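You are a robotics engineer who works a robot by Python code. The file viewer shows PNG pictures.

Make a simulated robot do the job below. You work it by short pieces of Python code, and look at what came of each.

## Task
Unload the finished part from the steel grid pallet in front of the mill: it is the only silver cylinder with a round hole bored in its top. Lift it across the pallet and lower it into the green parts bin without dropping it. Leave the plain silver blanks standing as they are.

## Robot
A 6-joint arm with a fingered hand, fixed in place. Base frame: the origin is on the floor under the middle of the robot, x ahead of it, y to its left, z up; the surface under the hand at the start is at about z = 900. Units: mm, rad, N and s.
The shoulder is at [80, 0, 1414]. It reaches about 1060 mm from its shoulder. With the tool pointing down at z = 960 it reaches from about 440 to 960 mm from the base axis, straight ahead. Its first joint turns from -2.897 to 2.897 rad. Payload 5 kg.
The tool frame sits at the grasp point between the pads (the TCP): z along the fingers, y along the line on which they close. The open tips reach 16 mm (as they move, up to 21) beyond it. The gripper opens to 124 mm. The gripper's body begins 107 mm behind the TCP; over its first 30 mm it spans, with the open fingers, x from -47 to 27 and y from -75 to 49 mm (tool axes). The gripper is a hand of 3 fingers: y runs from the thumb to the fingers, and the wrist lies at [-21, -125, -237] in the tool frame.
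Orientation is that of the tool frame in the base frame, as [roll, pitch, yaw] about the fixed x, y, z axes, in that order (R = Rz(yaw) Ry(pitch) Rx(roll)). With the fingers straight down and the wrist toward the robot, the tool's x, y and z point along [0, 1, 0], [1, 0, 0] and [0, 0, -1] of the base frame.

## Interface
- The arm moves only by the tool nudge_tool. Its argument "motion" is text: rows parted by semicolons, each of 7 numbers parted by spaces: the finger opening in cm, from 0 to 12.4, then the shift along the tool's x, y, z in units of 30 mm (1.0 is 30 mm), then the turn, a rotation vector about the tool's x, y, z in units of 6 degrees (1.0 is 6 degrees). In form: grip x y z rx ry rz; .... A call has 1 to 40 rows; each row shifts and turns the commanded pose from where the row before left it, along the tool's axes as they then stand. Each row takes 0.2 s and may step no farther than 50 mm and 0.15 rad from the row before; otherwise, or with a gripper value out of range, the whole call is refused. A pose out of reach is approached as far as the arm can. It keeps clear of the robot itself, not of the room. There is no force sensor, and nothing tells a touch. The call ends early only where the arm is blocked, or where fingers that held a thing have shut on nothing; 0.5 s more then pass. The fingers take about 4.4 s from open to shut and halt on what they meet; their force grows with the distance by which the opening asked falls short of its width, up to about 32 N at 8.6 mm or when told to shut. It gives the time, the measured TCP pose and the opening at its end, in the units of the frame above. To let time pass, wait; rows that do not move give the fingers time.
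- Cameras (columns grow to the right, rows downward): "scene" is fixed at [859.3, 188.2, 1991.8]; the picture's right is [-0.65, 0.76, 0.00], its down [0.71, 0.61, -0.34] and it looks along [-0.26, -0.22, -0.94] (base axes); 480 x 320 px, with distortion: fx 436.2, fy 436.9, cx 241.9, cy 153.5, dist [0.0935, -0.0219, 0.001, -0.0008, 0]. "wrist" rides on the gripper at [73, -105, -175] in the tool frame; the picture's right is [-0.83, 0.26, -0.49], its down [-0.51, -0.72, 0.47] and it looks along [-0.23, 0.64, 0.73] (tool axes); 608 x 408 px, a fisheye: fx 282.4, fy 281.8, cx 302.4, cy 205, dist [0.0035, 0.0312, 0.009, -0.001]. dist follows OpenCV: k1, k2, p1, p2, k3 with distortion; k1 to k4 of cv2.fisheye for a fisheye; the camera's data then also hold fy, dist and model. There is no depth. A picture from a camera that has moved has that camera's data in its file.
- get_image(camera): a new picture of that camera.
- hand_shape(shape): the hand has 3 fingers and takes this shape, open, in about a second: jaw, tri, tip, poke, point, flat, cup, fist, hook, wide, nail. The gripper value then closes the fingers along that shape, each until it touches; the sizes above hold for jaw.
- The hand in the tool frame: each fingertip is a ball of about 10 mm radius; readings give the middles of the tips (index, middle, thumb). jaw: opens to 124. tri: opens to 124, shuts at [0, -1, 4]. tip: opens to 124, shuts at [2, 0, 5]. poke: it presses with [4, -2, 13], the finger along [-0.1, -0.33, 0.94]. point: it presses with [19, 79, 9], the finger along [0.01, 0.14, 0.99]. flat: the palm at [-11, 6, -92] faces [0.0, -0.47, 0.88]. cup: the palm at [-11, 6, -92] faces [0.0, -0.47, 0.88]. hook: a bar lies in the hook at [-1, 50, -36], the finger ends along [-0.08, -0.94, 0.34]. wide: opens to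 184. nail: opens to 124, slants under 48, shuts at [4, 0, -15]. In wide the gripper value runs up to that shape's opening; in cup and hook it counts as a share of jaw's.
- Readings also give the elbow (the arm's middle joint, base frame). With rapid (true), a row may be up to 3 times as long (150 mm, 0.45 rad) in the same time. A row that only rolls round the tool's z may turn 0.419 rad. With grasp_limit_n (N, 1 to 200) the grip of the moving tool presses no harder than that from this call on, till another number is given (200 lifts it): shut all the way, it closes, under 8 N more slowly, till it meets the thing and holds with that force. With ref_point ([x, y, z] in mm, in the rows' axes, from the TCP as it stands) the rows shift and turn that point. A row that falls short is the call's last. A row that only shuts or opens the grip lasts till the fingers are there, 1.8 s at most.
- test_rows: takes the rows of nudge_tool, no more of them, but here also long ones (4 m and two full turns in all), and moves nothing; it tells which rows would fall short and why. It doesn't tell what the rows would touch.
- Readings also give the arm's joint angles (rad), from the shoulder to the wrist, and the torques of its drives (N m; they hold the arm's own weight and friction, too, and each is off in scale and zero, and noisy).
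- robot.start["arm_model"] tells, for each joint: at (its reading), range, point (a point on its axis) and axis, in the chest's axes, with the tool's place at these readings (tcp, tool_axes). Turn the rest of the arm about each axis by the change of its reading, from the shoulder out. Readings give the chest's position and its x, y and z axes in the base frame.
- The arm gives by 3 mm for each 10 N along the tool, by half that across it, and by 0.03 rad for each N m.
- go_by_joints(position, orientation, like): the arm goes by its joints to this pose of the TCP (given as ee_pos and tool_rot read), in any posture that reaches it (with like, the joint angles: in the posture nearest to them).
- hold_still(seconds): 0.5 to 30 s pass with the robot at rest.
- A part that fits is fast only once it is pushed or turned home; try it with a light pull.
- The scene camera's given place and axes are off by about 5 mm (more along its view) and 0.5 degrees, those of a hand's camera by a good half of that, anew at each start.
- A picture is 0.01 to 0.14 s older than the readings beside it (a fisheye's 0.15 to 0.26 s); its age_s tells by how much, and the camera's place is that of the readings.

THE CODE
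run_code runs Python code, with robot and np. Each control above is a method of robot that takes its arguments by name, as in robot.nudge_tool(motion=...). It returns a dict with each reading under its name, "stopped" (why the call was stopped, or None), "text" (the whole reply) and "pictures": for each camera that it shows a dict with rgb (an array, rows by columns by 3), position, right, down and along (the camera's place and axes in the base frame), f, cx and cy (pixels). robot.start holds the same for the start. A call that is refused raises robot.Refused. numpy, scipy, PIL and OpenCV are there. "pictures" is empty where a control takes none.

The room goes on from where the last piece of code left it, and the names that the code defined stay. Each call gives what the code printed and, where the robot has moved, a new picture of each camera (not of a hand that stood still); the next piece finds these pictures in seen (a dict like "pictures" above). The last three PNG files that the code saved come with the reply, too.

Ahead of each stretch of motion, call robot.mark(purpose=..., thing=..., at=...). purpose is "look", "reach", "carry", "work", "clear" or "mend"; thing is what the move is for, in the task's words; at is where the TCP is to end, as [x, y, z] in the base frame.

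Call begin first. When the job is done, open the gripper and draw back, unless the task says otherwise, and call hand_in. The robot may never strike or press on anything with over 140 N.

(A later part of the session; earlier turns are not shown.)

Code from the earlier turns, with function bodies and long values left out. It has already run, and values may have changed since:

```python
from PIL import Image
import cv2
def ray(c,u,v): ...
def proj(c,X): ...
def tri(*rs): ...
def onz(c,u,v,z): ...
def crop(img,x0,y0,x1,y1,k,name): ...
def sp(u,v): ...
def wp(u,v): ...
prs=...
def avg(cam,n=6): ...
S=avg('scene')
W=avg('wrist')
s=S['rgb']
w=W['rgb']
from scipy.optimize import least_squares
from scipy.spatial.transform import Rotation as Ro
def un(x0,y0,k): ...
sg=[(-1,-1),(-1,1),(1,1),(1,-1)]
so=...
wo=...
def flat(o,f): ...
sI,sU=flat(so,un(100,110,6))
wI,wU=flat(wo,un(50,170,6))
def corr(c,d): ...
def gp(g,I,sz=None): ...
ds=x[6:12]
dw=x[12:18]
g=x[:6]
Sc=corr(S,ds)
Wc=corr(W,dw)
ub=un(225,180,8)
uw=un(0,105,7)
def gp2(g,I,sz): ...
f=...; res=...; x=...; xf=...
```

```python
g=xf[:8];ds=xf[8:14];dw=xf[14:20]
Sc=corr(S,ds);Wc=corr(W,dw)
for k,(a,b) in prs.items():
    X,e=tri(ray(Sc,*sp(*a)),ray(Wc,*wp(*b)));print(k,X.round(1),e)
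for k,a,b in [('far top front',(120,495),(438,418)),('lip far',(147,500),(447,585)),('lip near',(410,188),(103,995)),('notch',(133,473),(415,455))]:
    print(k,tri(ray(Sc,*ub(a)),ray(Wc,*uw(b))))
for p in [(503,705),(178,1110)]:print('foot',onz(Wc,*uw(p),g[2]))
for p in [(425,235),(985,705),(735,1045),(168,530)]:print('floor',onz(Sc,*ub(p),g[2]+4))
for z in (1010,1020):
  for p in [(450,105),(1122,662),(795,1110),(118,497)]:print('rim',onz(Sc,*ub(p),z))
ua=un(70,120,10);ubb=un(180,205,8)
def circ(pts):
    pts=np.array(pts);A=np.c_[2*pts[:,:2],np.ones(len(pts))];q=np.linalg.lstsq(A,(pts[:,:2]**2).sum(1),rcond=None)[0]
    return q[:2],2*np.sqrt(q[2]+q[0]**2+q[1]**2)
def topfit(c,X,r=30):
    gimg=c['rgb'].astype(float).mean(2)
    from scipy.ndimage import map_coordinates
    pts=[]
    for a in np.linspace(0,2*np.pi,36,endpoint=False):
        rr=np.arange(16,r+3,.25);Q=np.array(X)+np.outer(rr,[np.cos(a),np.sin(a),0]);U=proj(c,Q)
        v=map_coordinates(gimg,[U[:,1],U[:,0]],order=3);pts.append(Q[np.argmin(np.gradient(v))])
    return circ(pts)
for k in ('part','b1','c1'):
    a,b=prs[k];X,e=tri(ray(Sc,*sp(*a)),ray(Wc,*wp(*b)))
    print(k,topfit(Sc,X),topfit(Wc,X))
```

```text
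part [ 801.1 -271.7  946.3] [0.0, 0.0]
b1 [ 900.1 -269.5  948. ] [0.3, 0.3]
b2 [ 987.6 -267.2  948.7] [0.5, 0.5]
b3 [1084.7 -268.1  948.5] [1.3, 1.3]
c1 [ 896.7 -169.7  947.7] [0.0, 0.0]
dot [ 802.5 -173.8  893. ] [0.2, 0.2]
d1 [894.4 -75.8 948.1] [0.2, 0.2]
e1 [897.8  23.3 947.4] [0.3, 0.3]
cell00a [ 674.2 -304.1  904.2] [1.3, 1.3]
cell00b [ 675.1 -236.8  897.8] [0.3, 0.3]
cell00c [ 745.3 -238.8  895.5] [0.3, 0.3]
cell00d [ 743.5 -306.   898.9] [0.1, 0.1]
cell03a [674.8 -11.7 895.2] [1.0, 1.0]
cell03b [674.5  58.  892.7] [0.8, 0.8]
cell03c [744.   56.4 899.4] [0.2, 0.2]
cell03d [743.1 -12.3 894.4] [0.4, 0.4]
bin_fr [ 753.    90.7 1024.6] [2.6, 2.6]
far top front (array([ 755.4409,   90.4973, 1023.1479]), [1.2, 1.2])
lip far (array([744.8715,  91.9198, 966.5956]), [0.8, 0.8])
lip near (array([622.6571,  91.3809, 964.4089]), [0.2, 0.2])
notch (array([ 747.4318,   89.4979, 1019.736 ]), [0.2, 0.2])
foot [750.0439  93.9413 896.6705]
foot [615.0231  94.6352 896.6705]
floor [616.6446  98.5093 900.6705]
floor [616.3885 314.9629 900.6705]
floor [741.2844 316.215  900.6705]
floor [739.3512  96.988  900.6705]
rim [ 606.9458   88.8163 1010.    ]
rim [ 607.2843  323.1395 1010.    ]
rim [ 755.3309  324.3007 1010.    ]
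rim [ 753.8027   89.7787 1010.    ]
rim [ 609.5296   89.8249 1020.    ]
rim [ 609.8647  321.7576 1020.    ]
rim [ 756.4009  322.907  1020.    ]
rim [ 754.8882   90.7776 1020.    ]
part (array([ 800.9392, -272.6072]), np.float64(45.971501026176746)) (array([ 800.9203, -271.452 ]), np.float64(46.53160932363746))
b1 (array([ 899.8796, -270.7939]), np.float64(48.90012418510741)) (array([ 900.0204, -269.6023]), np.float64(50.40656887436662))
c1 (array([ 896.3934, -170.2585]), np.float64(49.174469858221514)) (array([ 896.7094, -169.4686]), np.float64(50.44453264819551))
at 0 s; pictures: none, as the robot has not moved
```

```python
am=robot.start['arm_model'];chest=np.array([0,0,1413.5])
q0=np.array(am['at']);rg=np.array(am['range']);pt=np.array(am['point']);ax=np.array(am['axis'])
def fk(q):
    R=np.eye(3);t=np.zeros(3);pts=[]
    for i in range(7):
        pts.append(R@pt[i]+t+chest)
        if i==2:continue
        Ri=Ro.from_rotvec(ax[i]/np.linalg.norm(ax[i])*(q[i]-q0[i])).as_matrix()
        t=t+R@(pt[i]-Ri@pt[i]);R=R@Ri
    return R@np.array(am['tcp'])+t+chest,R@np.array(am['tool_axes']).T,np.array(pts)
idx=[0,1,3,4,5,6]
def ik(p,R,qi=q0):
    def r(z):
        q=np.zeros(7);q[idx]=z;a,b,_=fk(q);return np.r_[a-p,300*Ro.from_matrix(b@R.T).as_rotvec()]
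    f=least_squares(r,np.clip(qi[idx],rg[idx,0]+1e-4,rg[idx,1]-1e-4),bounds=(rg[idx,0],rg[idx,1]));q=np.zeros(7);q[idx]=f.x;return q,np.linalg.norm(f.fun)
R0=np.array([[0,1,0],[1,0,0],[0,0,-1.]]).T
def Ry(deg):return Ro.from_euler('z',deg,degrees=True).as_matrix()@R0
for p in ([801,-272,935],[801,-272,1020],[740,-30,1090],[680,205,1090],[680,205,938]):
    print(p);q=q0
    for yaw in (0,20,40,60,75,90):
        q,e=ik(np.array(p,float),Ry(yaw),q);print('  ',yaw,q.round(2),round(e,1),'elbow',fk(q)[2][3].round(0),'wrist',fk(q)[2][5].round(0))
print('post',onz(Sc,*sp(180,325),20))
print('pallet corner',onz(Sc,*sp(447,255),897))
```

```text
[801, -272, 935]
   0 [ 0.46  0.7   0.    1.11  0.29 -1.23 -0.47] 0.0 elbow [ 347. -131. 1122.] wrist [ 676. -293. 1173.]
   20 [ 0.5   0.81  0.    0.92  0.49 -1.3  -0.88] 0.0 elbow [ 367. -157. 1155.] wrist [ 691. -335. 1173.]
   40 [ 0.52  1.    0.    0.53  0.62 -1.34 -1.31] 0.0 elbow [ 402. -186. 1224.] wrist [ 719. -369. 1172.]
   60 [ 0.52  1.17  0.    0.2   0.65 -1.36 -1.7 ] 23.4 elbow [ 425. -198. 1290.] wrist [ 731. -374. 1179.]
   75 [ 0.51  1.18  0.    0.2   0.62 -1.47 -1.9 ] 45.9 elbow [ 428. -195. 1294.] wrist [ 738. -368. 1187.]
   90 [ 0.49  1.19  0.    0.2   0.56 -1.57 -2.1 ] 66.1 elbow [ 433. -189. 1298.] wrist [ 747. -356. 1196.]
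[801, -272, 1020]
   0 [ 0.46  0.76  0.    1.25  0.27 -1.41 -0.42] 0.0 elbow [ 362. -139. 1139.] wrist [ 676. -293. 1258.]
   20 [ 0.5   0.85  0.    1.07  0.47 -1.47 -0.79] 0.0 elbow [ 376. -162. 1169.] wrist [ 691. -335. 1258.]
   40 [ 0.52  0.99  0.    0.78  0.6  -1.53 -1.17] 0.0 elbow [ 400. -185. 1221.] wrist [ 719. -369. 1257.]
   60 [ 0.52  1.28  0.    0.2   0.65 -1.48 -1.63] 7.7 elbow [ 434. -204. 1332.] wrist [ 748. -386. 1259.]
   75 [ 0.51  1.29  0.    0.2   0.62 -1.59 -1.83] 30.7 elbow [ 437. -200. 1335.] wrist [ 754. -378. 1265.]
   90 [ 0.49  1.29  0.    0.2   0.57 -1.68 -2.04] 51.5 elbow [ 441. -194. 1339.] wrist [ 762. -366. 1272.]
[740, -30, 1090]
   0 [ 0.1   0.57  0.    1.82  0.06 -1.75 -0.07] 0.0 elbow [ 336.  -25. 1086.] wrist [ 615.  -51. 1328.]
   20 [ 0.17  0.61  0.    1.75  0.31 -1.77 -0.36] 0.0 elbow [ 346.  -45. 1096.] wrist [ 630.  -93. 1328.]
   40 [ 0.22  0.67  0.    1.62  0.52 -1.83 -0.66] 0.0 elbow [ 363.  -62. 1114.] wrist [ 658. -127. 1328.]
   60 [ 0.24  0.76  0.    1.45  0.66 -1.92 -0.96] 0.0 elbow [ 386.  -74. 1140.] wrist [ 696. -149. 1328.]
   75 [ 0.24  0.84  0.    1.3   0.72 -2.   -1.19] 0.0 elbow [ 405.  -78. 1165.] wrist [ 728. -156. 1327.]
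   90 [ 0.22  0.94  0.    1.05  0.73 -2.01 -1.46] 23.3 elbow [ 429.  -79. 1201.] wrist [ 773. -157. 1315.]
[680, 205, 1090]
   0 [-0.37  0.52  0.    1.92 -0.23 -1.82  0.24] 0.0 elbow [ 304.   87. 1073.] wrist [ 555.  184. 1328.]
   20 [-0.28  0.52  0.    1.91  0.04 -1.79 -0.04] 0.0 elbow [ 312.   67. 1074.] wrist [ 570.  142. 1328.]
   40 [-0.21  0.56  0.    1.85  0.3  -1.81 -0.33] 0.0 elbow [ 327.   52. 1082.] wrist [ 598.  108. 1328.]
   60 [-0.15  0.62  0.    1.73  0.51 -1.87 -0.62] 0.0 elbow [ 349.   42. 1098.] wrist [ 636.   86. 1328.]
   75 [-0.13  0.68  0.    1.61  0.64 -1.93 -0.84] 0.0 elbow [ 368.   39. 1115.] wrist [ 668.   79. 1328.]
   90 [-0.13  0.74  0.    1.48  0.72 -2.01 -1.05] 0.7 elbow [ 388.   40. 1135.] wrist [ 701.   80. 1327.]
[680, 205, 938]
   0 [-0.37  0.32  0.    1.76 -0.22 -1.47  0.32] 0.0 elbow [ 237.   61. 1032.] wrist [ 555.  184. 1176.]
   20 [-0.28  0.32  0.    1.75  0.04 -1.43 -0.06] 0.0 elbow [ 242.   47. 1033.] wrist [ 570.  142. 1176.]
   40 [-0.21  0.36  0.    1.69  0.29 -1.47 -0.43] 0.0 elbow [ 261.   38. 1040.] wrist [ 598.  108. 1176.]
   60 [-0.15  0.44  0.    1.57  0.49 -1.57 -0.78] 0.0 elbow [ 290.   33. 1055.] wrist [ 636.   86. 1176.]
   75 [-0.13  0.51  0.    1.45  0.59 -1.66 -1.03] 0.0 elbow [ 316.   32. 1072.] wrist [ 668.   79. 1176.]
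   90 [-0.13  0.6   0.    1.31  0.65 -1.76 -1.27] 0.0 elbow [ 344.   34. 1093.] wrist [ 701.   80. 1175.]
post [  731.0917 -1102.4441    20.    ]
pallet corner [ 579.6827 -399.8177  897.    ]
at 0 s; pictures: none, as the robot has not moved
```

```python
cmd={'p':np.array(robot.start['ee_pos'],float),'R':Ro.from_euler('xyz',robot.start['tool_rot']).as_matrix()}
def rows(poses,grips):
    p,R=cmd['p'],cmd['R'];out=[]
    for (p2,R2),gr in zip(poses,grips):
        d=R.T@(np.array(p2)-p)/30;r=np.degrees(Ro.from_matrix(R.T@R2).as_rotvec())/6
        out.append(' '.join(f'{v:.4f}' for v in [gr,*d,*r]));p,R=np.array(p2,float),R2
    return '; '.join(out)
def go(poses,grips,**k):
    r=robot.nudge_tool(motion=rows(poses,grips),**k)
    cmd['p'],cmd['R']=np.array(poses[-1][0],float),poses[-1][1]
    print(r['text']);return r
def bez(C,t):
    C=np.array(C,float)
    while len(C)>1:C=C[:-1]*(1-t)+C[1:]*t
    return C[0]
ease=lambda t:t*t*(3-2*t)
part=np.array([801,-272,947.]);YAW=32
hov=part+Ry(YAW)@[3,0,0];hov[2]=1005
n=13;ts=[ease((i+1)/n) for i in range(n)]
C=[cmd['p'],hov+[0,0,100],hov]
poses=[(bez(C,t),Ry(YAW*t)) for t in ts];grips=[12.4+(8.4-12.4)*min(1,(i+1)/10) for i in range(n)]
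print(robot.test_rows(motion=rows(poses,grips))['text'])
q=q0
for p,R in poses:
    q,e=ik(p,R,q);print(p.round(0),q.round(2),round(e,1))
```

```text
every row is in reach
fingertips at the last pose, as now bent (base frame): [[855.0, -223.0, 1002.0], [869.0, -244.0, 1001.0], [739.0, -307.0, 1004.0]]
[ 707. -244. 1232.] [ 0.49  0.87  0.    1.72  0.32 -1.99 -0.28] 0.0
[ 715. -247. 1220.] [ 0.49  0.86  0.    1.69  0.33 -1.95 -0.31] 0.0
[ 728. -250. 1201.] [ 0.49  0.86  0.    1.63  0.35 -1.9  -0.35] 0.0
[ 742. -254. 1179.] [ 0.49  0.85  0.    1.56  0.37 -1.84 -0.42] 0.0
[ 756. -258. 1153.] [ 0.5   0.85  0.    1.47  0.4  -1.77 -0.49] 0.0
[ 770. -261. 1126.] [ 0.5   0.85  0.    1.38  0.43 -1.71 -0.57] 0.0
[ 781. -264. 1100.] [ 0.5   0.86  0.    1.28  0.45 -1.65 -0.66] 0.0
[ 789. -267. 1074.] [ 0.51  0.87  0.    1.19  0.48 -1.6  -0.75] 0.0
[ 795. -268. 1052.] [ 0.51  0.88  0.    1.1   0.51 -1.56 -0.84] 0.0
[ 798. -269. 1033.] [ 0.51  0.89  0.    1.02  0.53 -1.53 -0.91] 0.0
[ 799. -269. 1018.] [ 0.51  0.9   0.    0.96  0.55 -1.51 -0.97] 0.0
[ 799. -269. 1008.] [ 0.51  0.91  0.    0.93  0.56 -1.49 -1.01] 0.0
[ 799. -269. 1005.] [ 0.52  0.91  0.    0.91  0.56 -1.49 -1.02] 0.0
at 0 s; pictures: scene, wrist
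```

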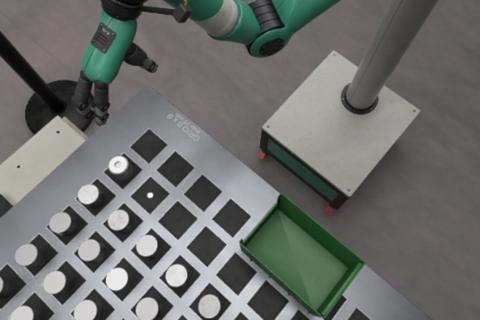

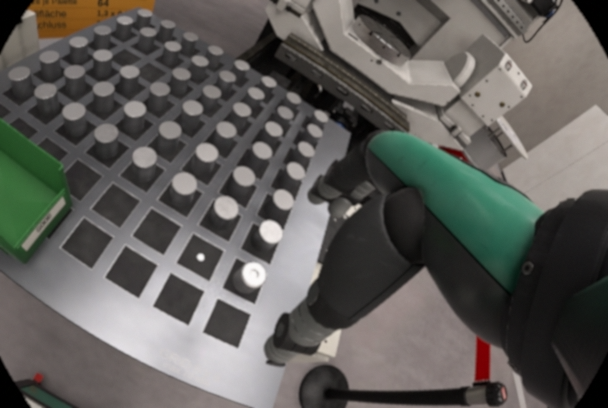

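```python
robot.mark(purpose='reach',thing='finished part (silver cylinder with the bored hole)',at=[float(v) for v in hov])
r=go(poses,grips)
```

```text
time: 3.1
ee_pos: [800.1, -270.1, 1005.8]
tool_rot: [3.14, -0.002, 2.129]
gripper_width: 84.3
shape: jaw
fingertips: [[8.1, 52.2, 4.8], [-16.0, 50.3, 5.3], [0.4, -52.0, 4.3]]
joint angles: [0.517, 0.911, 0.0, 0.911, 0.562, -1.491, -1.025]
joint torques: [2.35, 29.29, -1.03, 12.98, 1.12, 0.68, 0.72]
elbow: [386.5, -171.7, 1189.3]
joints allow a turn about the tool's z of: [2.443, -0.349]
chest position: [0.2, 0.6, 1413.3]
chest axes: [[1.0, -0.0002, -0.0001], [0.0002, 1.0, 0.0001], [0.0001, -0.0001, 1.0]]
at 3 s; pictures: scene, wrist
```

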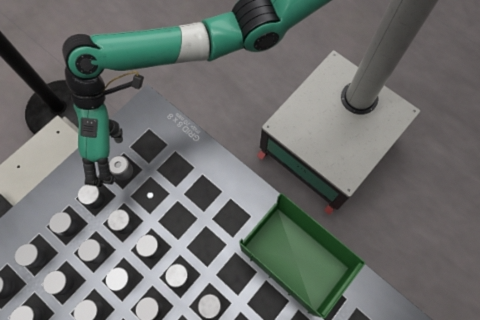

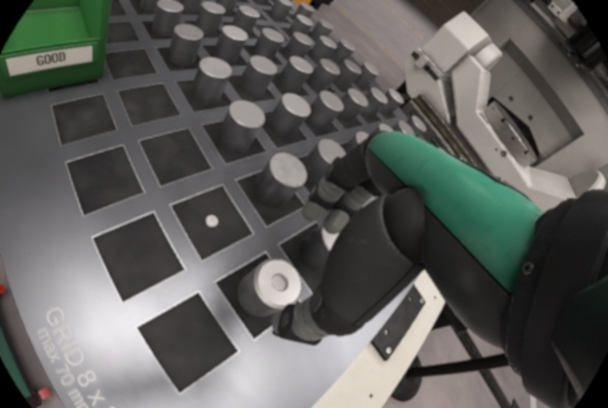

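```python
W2=avg('wrist');S2=avg('scene');W2c=corr(W2,dw)
def overlay(c,box,k,name,lines):
    x0,y0,x1,y1=box;im=np.array(Image.fromarray(c['rgb'][y0:y1,x0:x1]).resize(((x1-x0)*k,(y1-y0)*k),Image.BICUBIC))
    for L,col in lines:
        for u in (proj(c,L)-[x0,y0]+.5)*k-.5:cv2.circle(im,(int(round(u[0])),int(round(u[1]))),2,col,-1)
    Image.fromarray(im).save(name)
ring=lambda X,r:np.array(X)+np.array([[r*np.cos(a),r*np.sin(a),0] for a in np.linspace(0,6.283,30)])
allI=np.array([[i,j,*s_] for i in range(3) for j in range(5) for s_ in sg])
overlay(W2c,(200,190,360,360),7,'b.png',[(ring(part,24.5),(255,0,0)),(ring(part-[0,0,50],24.5),(0,255,0))])
crop(W2['rgb'],40,80,280,400,5,'a.png')
crop(W2['rgb'],0,0,140,110,8,'c.png')
print(topfit(W2c,part))
```

```text
(array([ 802.2109, -272.9236]), np.float64(47.72870884320251))
at 3 s; pictures: b.png, a.png, c.png
```

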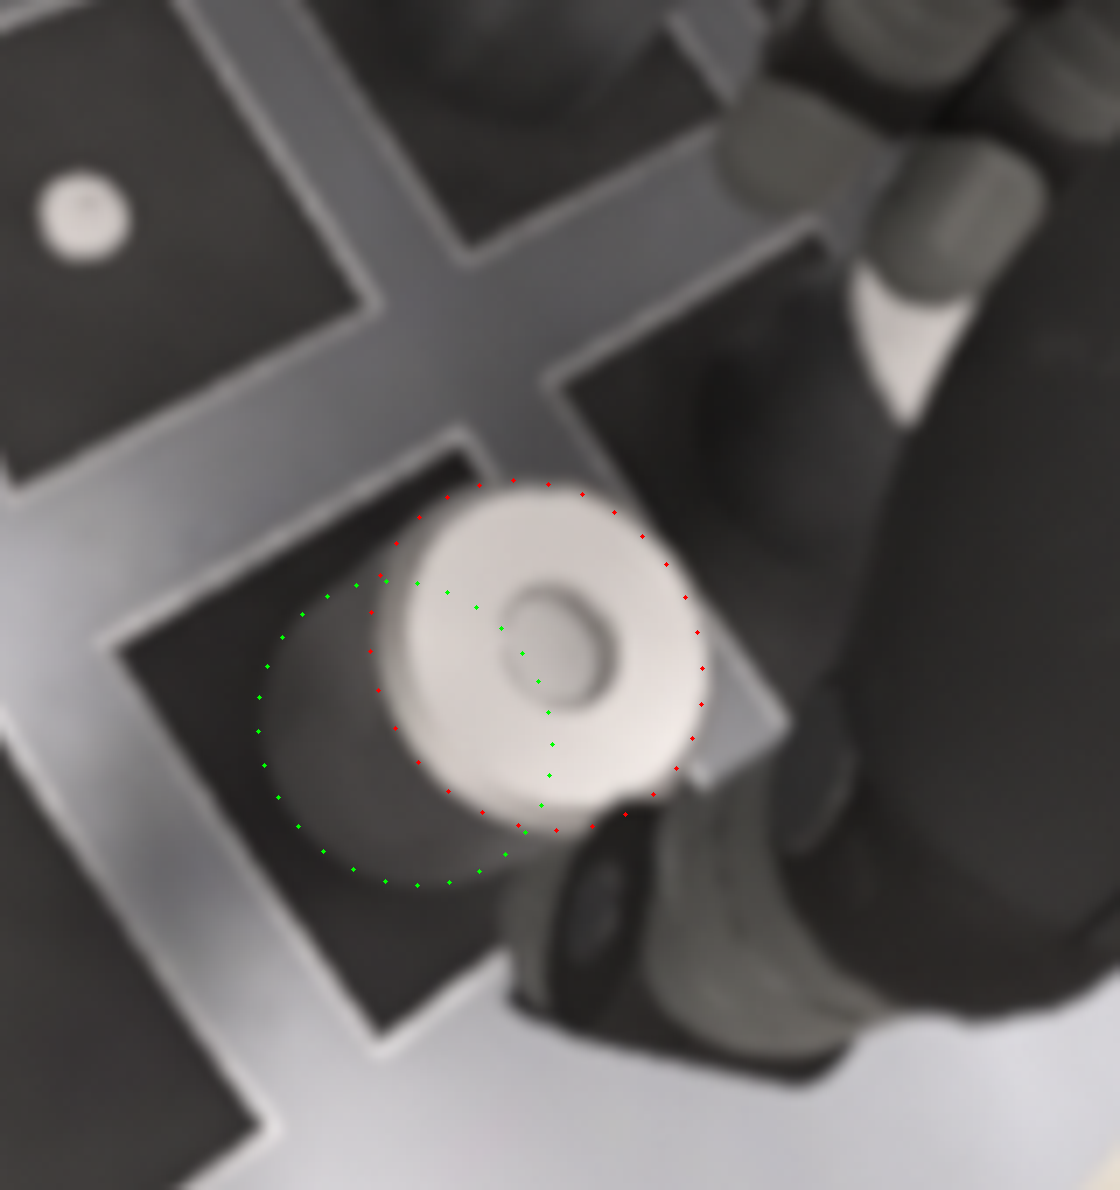

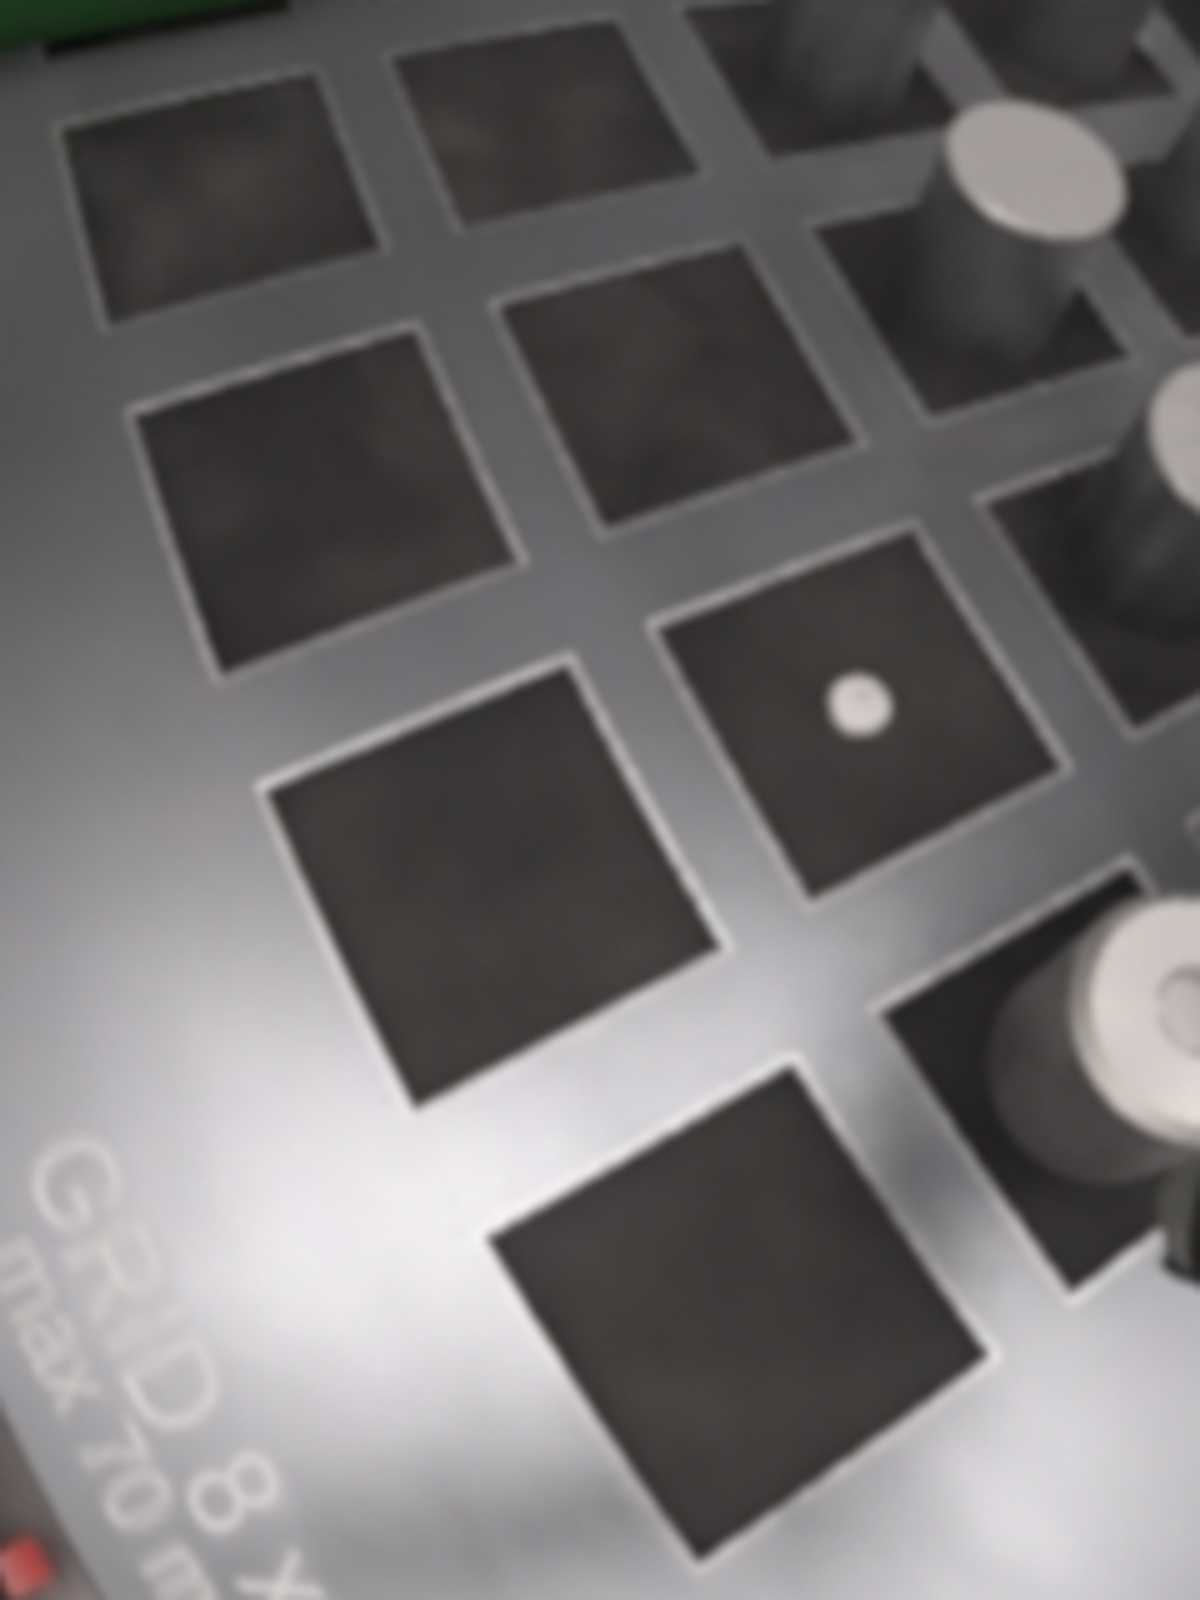

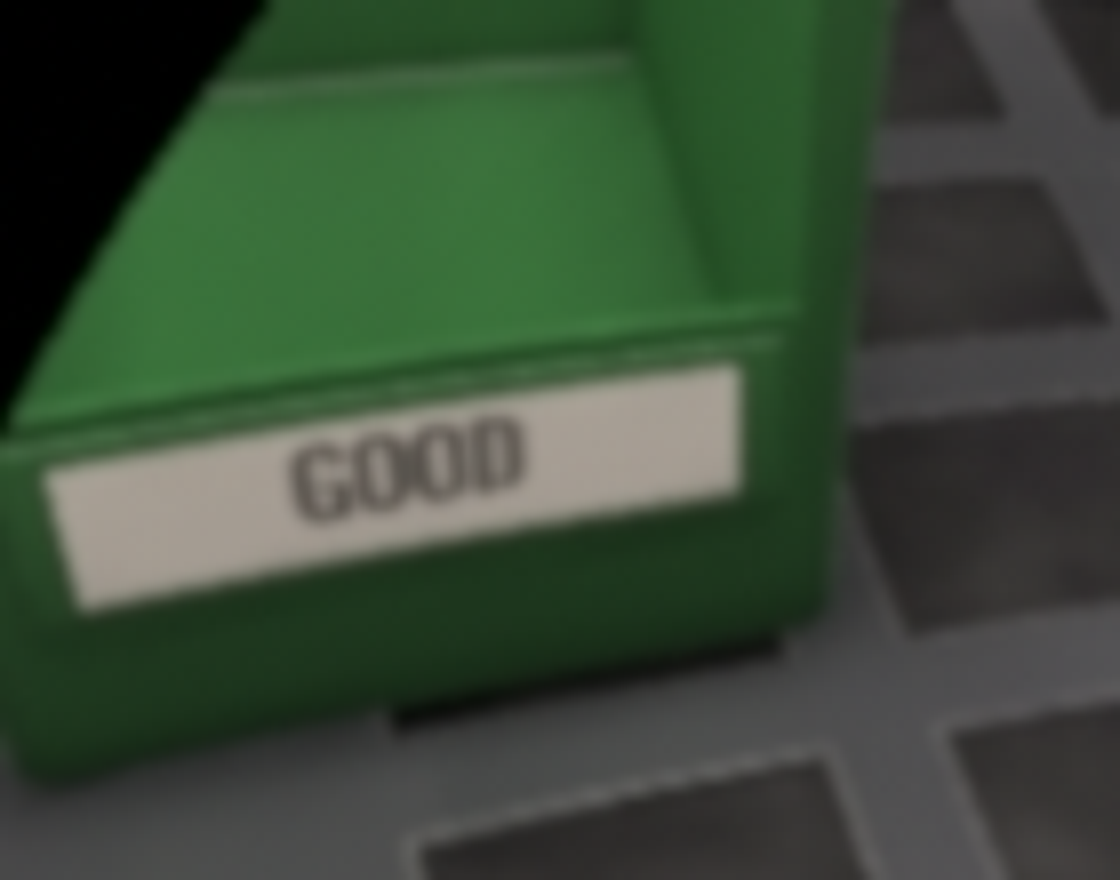

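```python
w2o={(0,0):[(700,1562),(487,1240),(792,1065),(989,1355)],(0,1):[(415,1109),(268,793),(568,664),(720,946)],(0,2):[(221,676),(135,416),(415,332),(518,562)],(0,3):[(108,325),(61,130),(314,73),(380,248)],(1,0):[(1071,1292),(880,1015),(1128,866)],(1,1):[(811,901),(658,629),(912,530),(1063,768)],(1,2):[(607,529),(499,307),(740,247),(857,441)],(1,3):[(466,228),(394,57),(617,21),(700,172)]}
w2I,w2U=flat(w2o,un(40,80,5))
def res(x):
    g=x[:8];ds=x[8:14];dw=x[14:20];e1=x[26:32];e2=x[32:38]
    pr=[.5,.5,.5,.001,.001,.001]
    r=[(proj(corr(S,ds),gp2(g,sI,x[20:22]))-sU).ravel()/.25,(proj(corr(W,dw+e1),gp2(g,wI,x[22:24]))-wU).ravel()/.25,(proj(corr(W2,dw+e2),gp2(g,w2I,x[24:26]))-w2U).ravel()/.3,ds/[3,3,6,.005,.005,.005],dw/[1.8,1.8,3,.003,.003,.003],[(g[2]-900)/10],g[6:8]/1e-5,e1/pr,e2/pr]
    return np.concatenate(r)
f=least_squares(res,np.r_[xf,69,69,np.zeros(12)],x_scale='jac');x=f.x
print(x, np.sqrt(np.mean(f.fun**2)));print(np.sqrt(np.diag(np.linalg.inv(f.jac.T@f.jac)))[:6])
g=x[:8];ds=x[8:14];dw=x[14:20];Sc=corr(S,ds);Wc=corr(W,dw+x[26:32]);W2c=corr(W2,dw+x[32:38])
u2=un(200,190,7);u3=un(0,0,8)
print('top',tri(ray(Sc,*ua((483,446))),ray(Wc,*ubb((594,555))),ray(W2c,*u2((557,645)))))
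print('dot',tri(ray(Sc,*ua((801,752))),ray(Wc,*ubb((166,417))),ray(W2c,*u2((84,216)))))
print('bin floor back far',tri(ray(Sc,*ub((735,1045))),ray(W2c,*u3((632,58)))))
print('lip far',tri(ray(Sc,*ub((147,500))),ray(Wc,*uw((447,585))),ray(W2c,*u3((795,305)))))
for z in (898,902,906,910):
    print(z,'back edge: scene',onz(Sc,*ub((985,705)),z)[:2],onz(Sc,*ub((735,1045)),z)[:2],'wrist',onz(W2c,*u3((632,58)),z)[:2],onz(W2c,*u3((230,97)),z)[:2], 'far edge', onz(Wc,*uw((400,620)),z)[:2],onz(Wc,*uw((10,320)),z)[:2],onz(W2c,*u3((722,295)),z)[:2])
print('base',circ([onz(W2c,*u2(p),g[2]) for p in [(330,597),(280,640),(260,700),(265,765),(298,826),(355,870),(420,886),(480,872)]]))
```

```text
[ 710.6304 -270.9763  896.6055   -0.0011   92.9143   98.2072   -0.
   -0.       -1.3608    1.7395    1.9088   -0.0028   -0.001    -0.0065
   -0.6405   -1.6631   -0.0396   -0.0017   -0.0024    0.0021   69.2373
   69.1757   68.4147   68.7238   70.2551   70.0682    0.2929   -0.1356
    0.0319    0.0003    0.0001    0.0003   -0.3423    0.0073   -0.033
   -0.0005   -0.0003   -0.0001] 0.7525736513866291
[1.4477 1.3716 2.5188 0.0026 0.3051 0.3118]
top (array([ 802.7712, -270.6377,  948.3606]), [0.2, 0.3, 0.2])
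dot (array([ 803.6603, -172.7842,  894.9013]), [0.6, 0.3, 0.4])
bin floor back far (array([748.0064, 314.9696, 903.7349]), [4.9, 4.9])
lip far (array([746.9048,  92.255 , 965.774 ]), [1.2, 0.6, 0.7])
898 back edge: scene [617.4301 315.3569] [742.5148 316.7043] wrist [754.2956 324.5689] [663.4772 321.3229] far edge [753.8734 135.1414] [754.936  306.7871] [756.9775 210.3242]
902 back edge: scene [618.3226 314.8894] [742.9488 316.2319] wrist [753.1273 316.2664] [663.5946 313.0664] far edge [752.6749 132.7897] [753.7292 303.0967] [755.7713 203.639 ]
906 back edge: scene [619.215 314.422] [743.3828 315.7595] wrist [751.959  307.9639] [663.712  304.8098] far edge [751.4764 130.4379] [752.5224 299.4063] [754.565  196.9538]
910 back edge: scene [620.1074 313.9545] [743.8168 315.2872] wrist [750.7908 299.6614] [663.8294 296.5533] far edge [750.2779 128.0862] [751.3156 295.7159] [753.3588 190.2686]
base (array([ 801.6224, -270.4048]), np.float64(48.95957001001222))
at 3 s; pictures: none, as the robot has not moved
```

```python
part=np.array([802.3,-270.6,948.])
gpz=part+Ry(YAW)@[3,0,0];gpz[2]=931
robot.mark(purpose='reach',thing='finished part (silver cylinder with the bored hole)',at=[float(v) for v in gpz])
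p0=cmd['p'].copy();n=6
poses=[(p0+(gpz-p0)*ease((i+1)/n),Ry(YAW)) for i in range(n)]+[(gpz,Ry(YAW))]
grips=[8.4,8.0,7.6,7.6,7.2,6.8,0]
r=go(poses,grips)
```

```text
time: 6.8
ee_pos: [801.2, -267.1, 932.1]
tool_rot: [3.138, -0.004, 2.129]
gripper_width: 36.9
shape: jaw
fingertips: [[8.4, 25.3, 5.1], [-16.0, 25.0, 4.8], [-0.3, -37.0, 3.6]]
joint angles: [0.513, 0.895, 0.0, 0.737, 0.579, -1.33, -1.124]
joint torques: [2.62, 30.92, -1.22, 14.23, 1.54, 0.79, 0.71]
elbow: [385.5, -171.7, 1186.3]
joints allow a turn about the tool's z of: [2.269, -0.175]
chest position: [0.1, 0.6, 1413.3]
chest axes: [[1.0, -0.0002, 0.0], [0.0002, 1.0, 0.0], [0.0, 0.0, 1.0]]
at 7 s; pictures: scene, wrist
```

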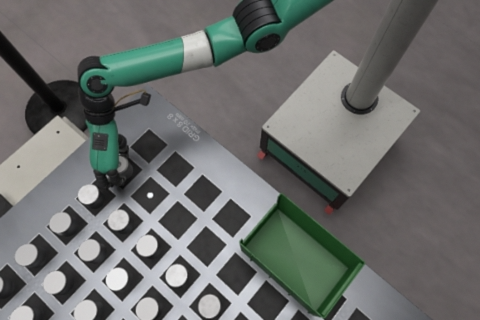

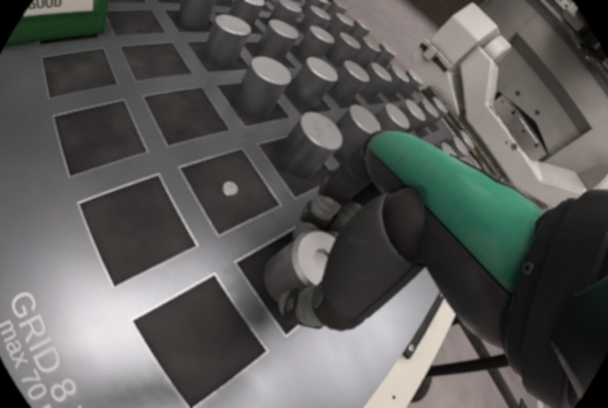

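```python
W3=avg('wrist');W3c=corr(W3,dw);S3=corr(avg('scene'),ds)
Rg=Ro.from_euler('xyz',r['tool_rot']).as_matrix();pg=np.array(r['ee_pos']);tq0=r['joint torques']
pc=pg+Rg@[-3.8,-5,0];print(pc)
overlay(W3c,(230,180,390,340),7,'b.png',[(ring([*pc[:2],948],23),(255,0,0)),(ring([*pc[:2],896.6],24.5),(0,255,0))])
crop(S3['rgb'],70,120,170,220,10,'a.png')
```

```text
[ 798.9717 -272.9714  932.0668]
at 7 s; pictures: b.png, a.png
```

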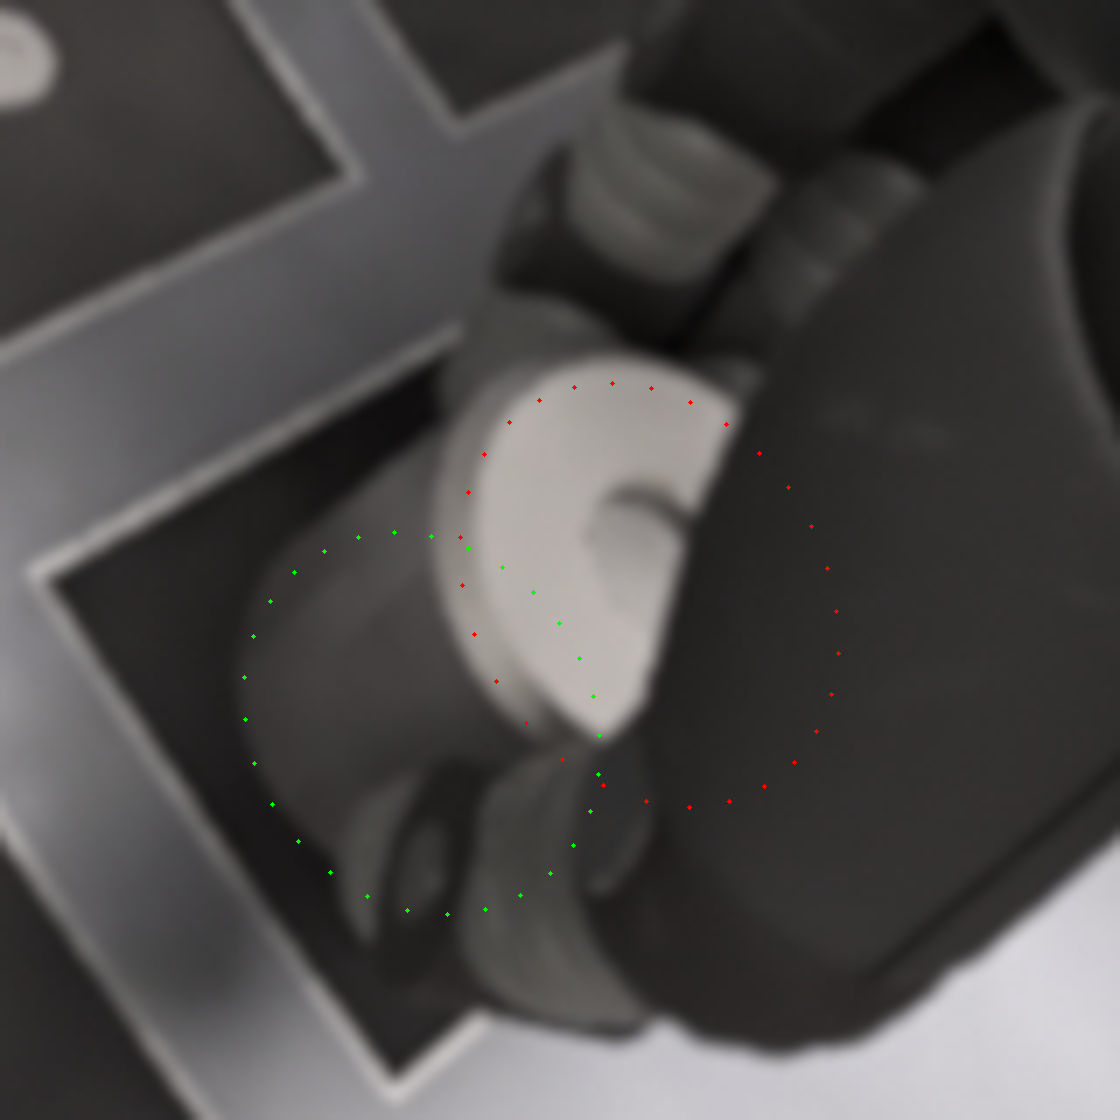

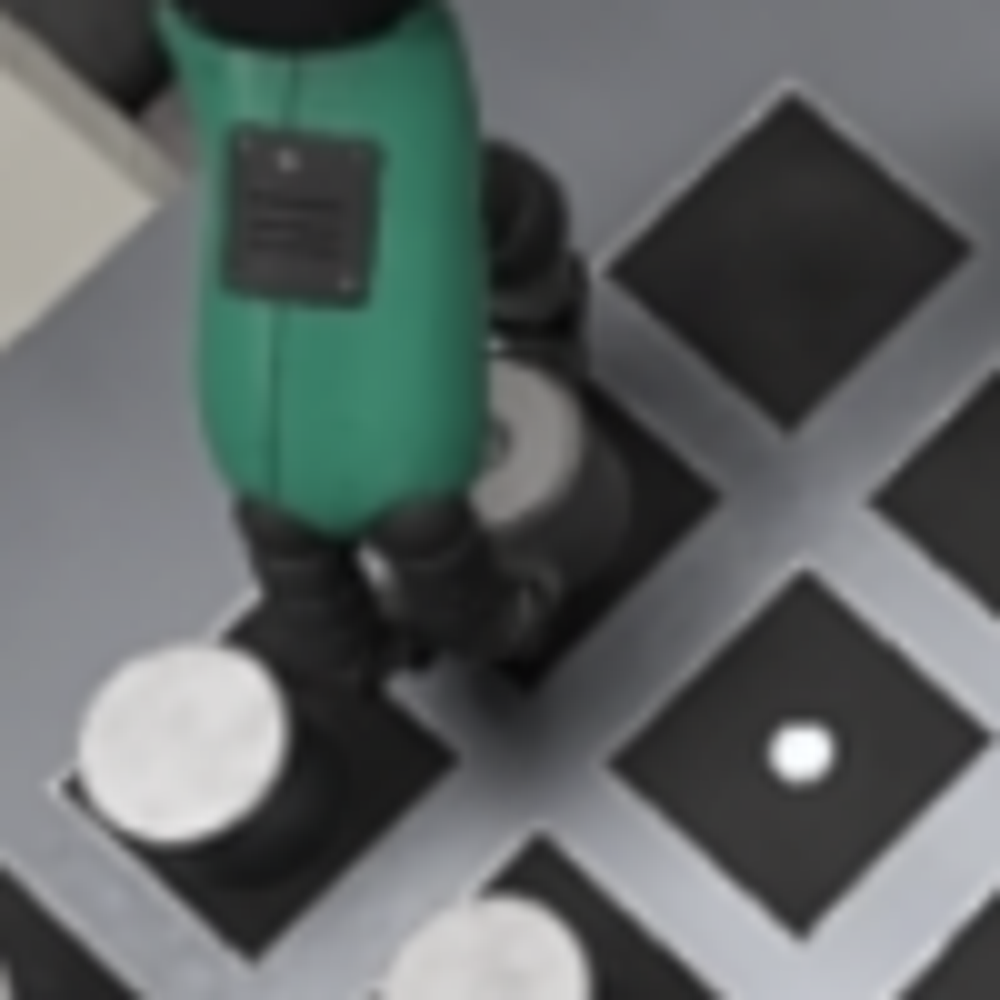

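```python
up=cmd['p']+[0,0,70]
robot.mark(purpose='carry',thing='finished part',at=[float(v) for v in up])
p0=cmd['p'].copy();n=6
poses=[(p0+(up-p0)*ease((i+1)/n),Ry(YAW)) for i in range(n)]
r=go(poses,[0]*n)
W4=avg('wrist',3);W4c=corr(W4,dw)
Image.fromarray(np.hstack([W3['rgb'][190:340,240:360],W4['rgb'][190:340,240:360]])).resize((1440,900),Image.BICUBIC).save('a.png')
```

```text
time: 8.5
ee_pos: [799.9, -267.2, 1000.2]
tool_rot: [3.14, -0.002, 2.129]
gripper_width: 34.3
shape: jaw
fingertips: [[10.0, 24.3, 4.8], [-16.0, 25.0, 4.8], [-0.8, -35.8, 3.7]]
joint angles: [0.513, 0.908, 0.0, 0.906, 0.562, -1.482, -1.025]
joint torques: [2.89, 32.06, -0.32, 14.36, 1.63, 0.92, 0.79]
elbow: [386.7, -172.6, 1191.2]
joints allow a turn about the tool's z of: [2.443, -0.349]
chest position: [0.3, 0.6, 1413.3]
chest axes: [[1.0, -0.0002, -0.0001], [0.0002, 1.0, 0.0001], [0.0001, -0.0001, 1.0]]
at 8 s; pictures: scene, wrist, a.png
```

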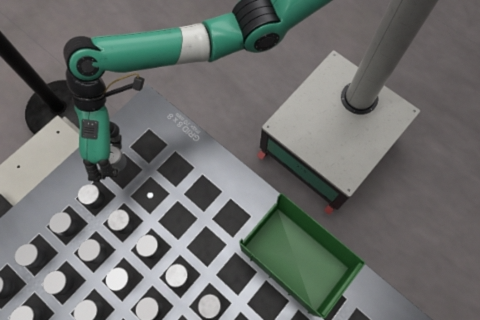

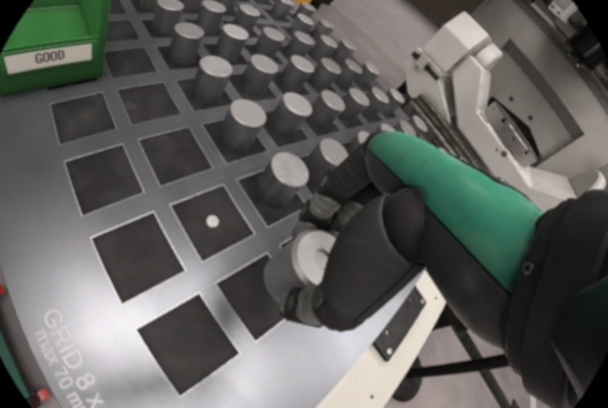

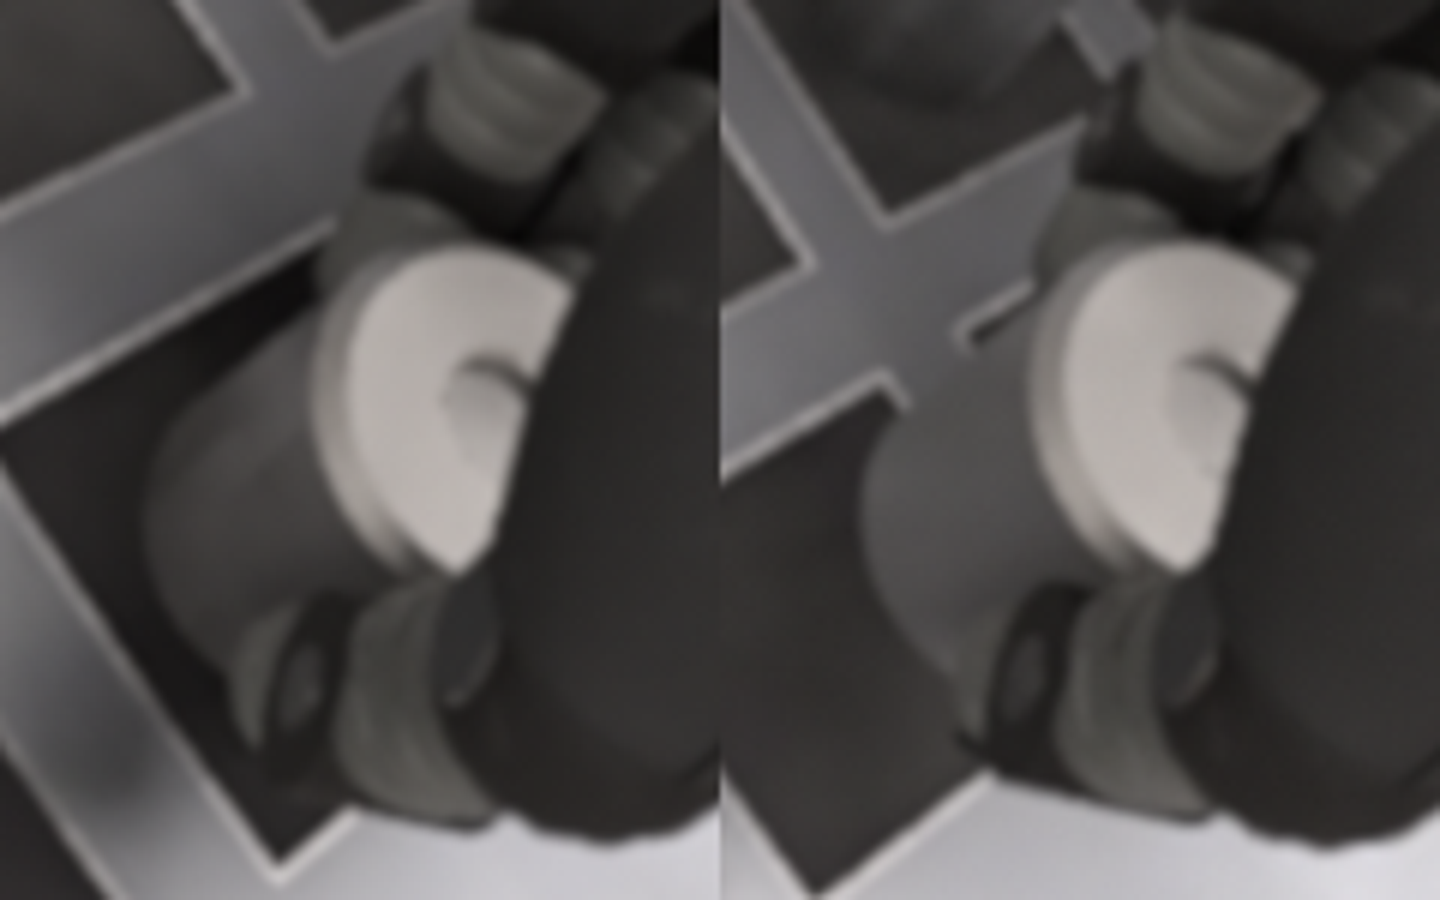

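```python
over=np.array([683,207,1062.]);Y2=84
C=[cmd['p'],[785,-262,1075],[700,-60,1085],[683,200,1095],over]
n=19;ts=[ease((i+1)/n) for i in range(n)]
poses=[(bez(C,t),Ry(YAW+(Y2-YAW)*t)) for t in ts]
q=np.array(r['joint angles']);ok=True
for p,R in poses:
    q,e=ik(p,R,q);print(p.round(0),q.round(2),round(e,1));ok&=e<.5
t=robot.test_rows(motion=rows(poses,[0]*n))['text'];print(t)
if ok and 'every row is in reach' in t:
    robot.mark(purpose='carry',thing='finished part to the green parts bin',at=[float(v) for v in over])
    r=go(poses,[0]*n)
```

```text
[ 800. -268. 1003.] [ 0.51  0.91  0.    0.9   0.56 -1.49 -1.03] 0.0
[ 798. -266. 1010.] [ 0.51  0.91  0.    0.91  0.57 -1.51 -1.04] 0.0
[ 795. -261. 1019.] [ 0.51  0.91  0.    0.94  0.58 -1.55 -1.05] 0.0
[ 789. -251. 1030.] [ 0.5   0.91  0.    0.99  0.59 -1.6  -1.06] 0.0
[ 780. -232. 1042.] [ 0.49  0.88  0.    1.06  0.6  -1.66 -1.06] 0.0
[ 769. -205. 1053.] [ 0.46  0.85  0.    1.16  0.61 -1.73 -1.05] 0.0
[ 756. -167. 1062.] [ 0.42  0.81  0.    1.27  0.63 -1.8  -1.02] 0.0
[ 743. -121. 1070.] [ 0.37  0.76  0.    1.38  0.64 -1.86 -0.99] 0.0
[ 729.  -69. 1076.] [ 0.3   0.72  0.    1.48  0.66 -1.91 -0.96] 0.0
[ 716.  -14. 1080.] [ 0.22  0.69  0.    1.55  0.66 -1.94 -0.93] 0.0
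[ 705.   40. 1082.] [ 0.14  0.67  0.    1.6   0.66 -1.95 -0.9 ] 0.0
[ 697.   90. 1082.] [ 0.06  0.66  0.    1.62  0.66 -1.95 -0.89] 0.0
[ 691.  132. 1081.] [-0.01  0.66  0.    1.61  0.66 -1.95 -0.89] 0.0
[ 687.  164. 1078.] [-0.06  0.67  0.    1.59  0.66 -1.94 -0.9 ] 0.0
[ 685.  186. 1074.] [-0.1   0.67  0.    1.57  0.66 -1.93 -0.92] 0.0
[ 684.  199. 1070.] [-0.12  0.68  0.    1.54  0.66 -1.93 -0.95] 0.0
[ 683.  205. 1066.] [-0.13  0.68  0.    1.52  0.67 -1.93 -0.98] 0.0
[ 683.  207. 1063.] [-0.13  0.69  0.    1.51  0.67 -1.93 -1.  ] 0.0
[ 683.  207. 1062.] [-0.13  0.69  0.    1.5   0.67 -1.93 -1.01] 0.0
every row is in reach
fingertips at the last pose, as now bent (base frame): [[675.0, 232.0, 1058.0], [701.0, 230.0, 1058.0], [679.0, 171.0, 1059.0]]
Traceback (most recent call last):
  File "code15", line 12, in <module>
    r=go(poses,[0]*n)
  File "code8", line 10, in go
    r=robot.nudge_tool(motion=rows(poses,grips),**k)
Refused: row 9 steps farther than a row can; nothing moved
at 8 s; pictures: scene, wrist
```

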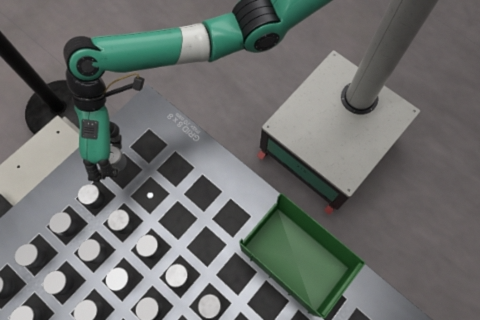

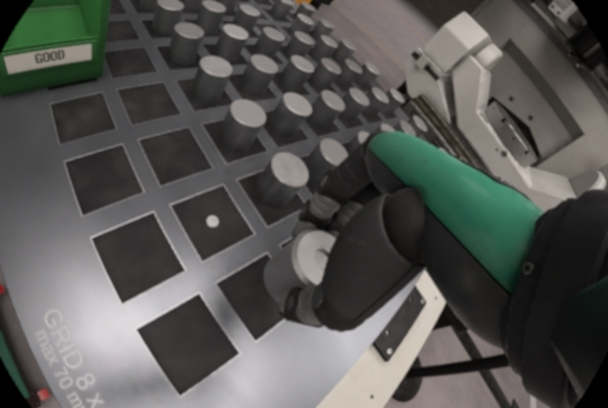

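```python
tt=np.linspace(0,1,400);B=np.array([bez(C,t) for t in tt]);L=np.r_[0,np.cumsum(np.linalg.norm(np.diff(B,axis=0),axis=1))]
n=20;ss=[ease((i+1)/n) for i in range(n)]
poses=[(bez(C,np.interp(s_*L[-1],L,tt)),Ry(YAW+(Y2-YAW)*s_)) for s_ in ss]
print(max(np.linalg.norm(a[0]-b[0]) for a,b in zip(poses,poses[1:])))
t=robot.test_rows(motion=rows(poses,[0]*n))['text'];print(t)
if 'every row is in reach' in t:
    robot.mark(purpose='carry',thing='finished part to the green parts bin',at=[float(v) for v in over])
    r=go(poses,[0]*n)
    W5=avg('wrist',4);W5c=corr(W5,dw);S5=corr(avg('scene',3),ds)
    Image.fromarray(np.hstack([W3['rgb'][190:340,240:360],W5['rgb'][190:340,240:360]])).resize((1440,900),Image.BICUBIC).save('a.png')
    def rect(x0,x1,y0,y1,z):
        c=np.array([[x0,y0,z],[x1,y0,z],[x1,y1,z],[x0,y1,z],[x0,y0,z]],float)
        return np.concatenate([np.linspace(a,b,15) for a,b in zip(c,c[1:])])
    overlay(W5c,(100,80,460,408),4,'b.png',[(rect(618,753,97,315,901),(255,0,0)),(rect(611,757,91,322,1021),(0,0,255)),(ring([686,202,901],24.5),(255,255,0))])
```

```text
38.92417854846484
every row is in reach
fingertips at the last pose, as now bent (base frame): [[675.0, 232.0, 1058.0], [701.0, 230.0, 1058.0], [679.0, 171.0, 1059.0]]
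time: 12.9
ee_pos: [682.9, 207.2, 1063.0]
tool_rot: [3.141, -0.004, 3.034]
gripper_width: 34.3
shape: jaw
fingertips: [[10.0, 24.3, 4.8], [-15.6, 25.3, 4.1], [0.3, -36.3, 4.3]]
joint angles: [-0.131, 0.688, 0.0, 1.504, 0.675, -1.929, -1.0]
joint torques: [3.56, 26.23, -0.47, 13.45, 1.72, 0.64, 0.82]
elbow: [372.7, 37.2, 1116.8]
joints allow a turn about the tool's z of: [2.269, -0.175]
chest position: [0.3, 0.7, 1413.3]
chest axes: [[1.0, -0.0002, -0.0002], [0.0002, 1.0, 0.0], [0.0002, 0.0, 1.0]]
at 13 s; pictures: scene, wrist, a.png, b.png
```

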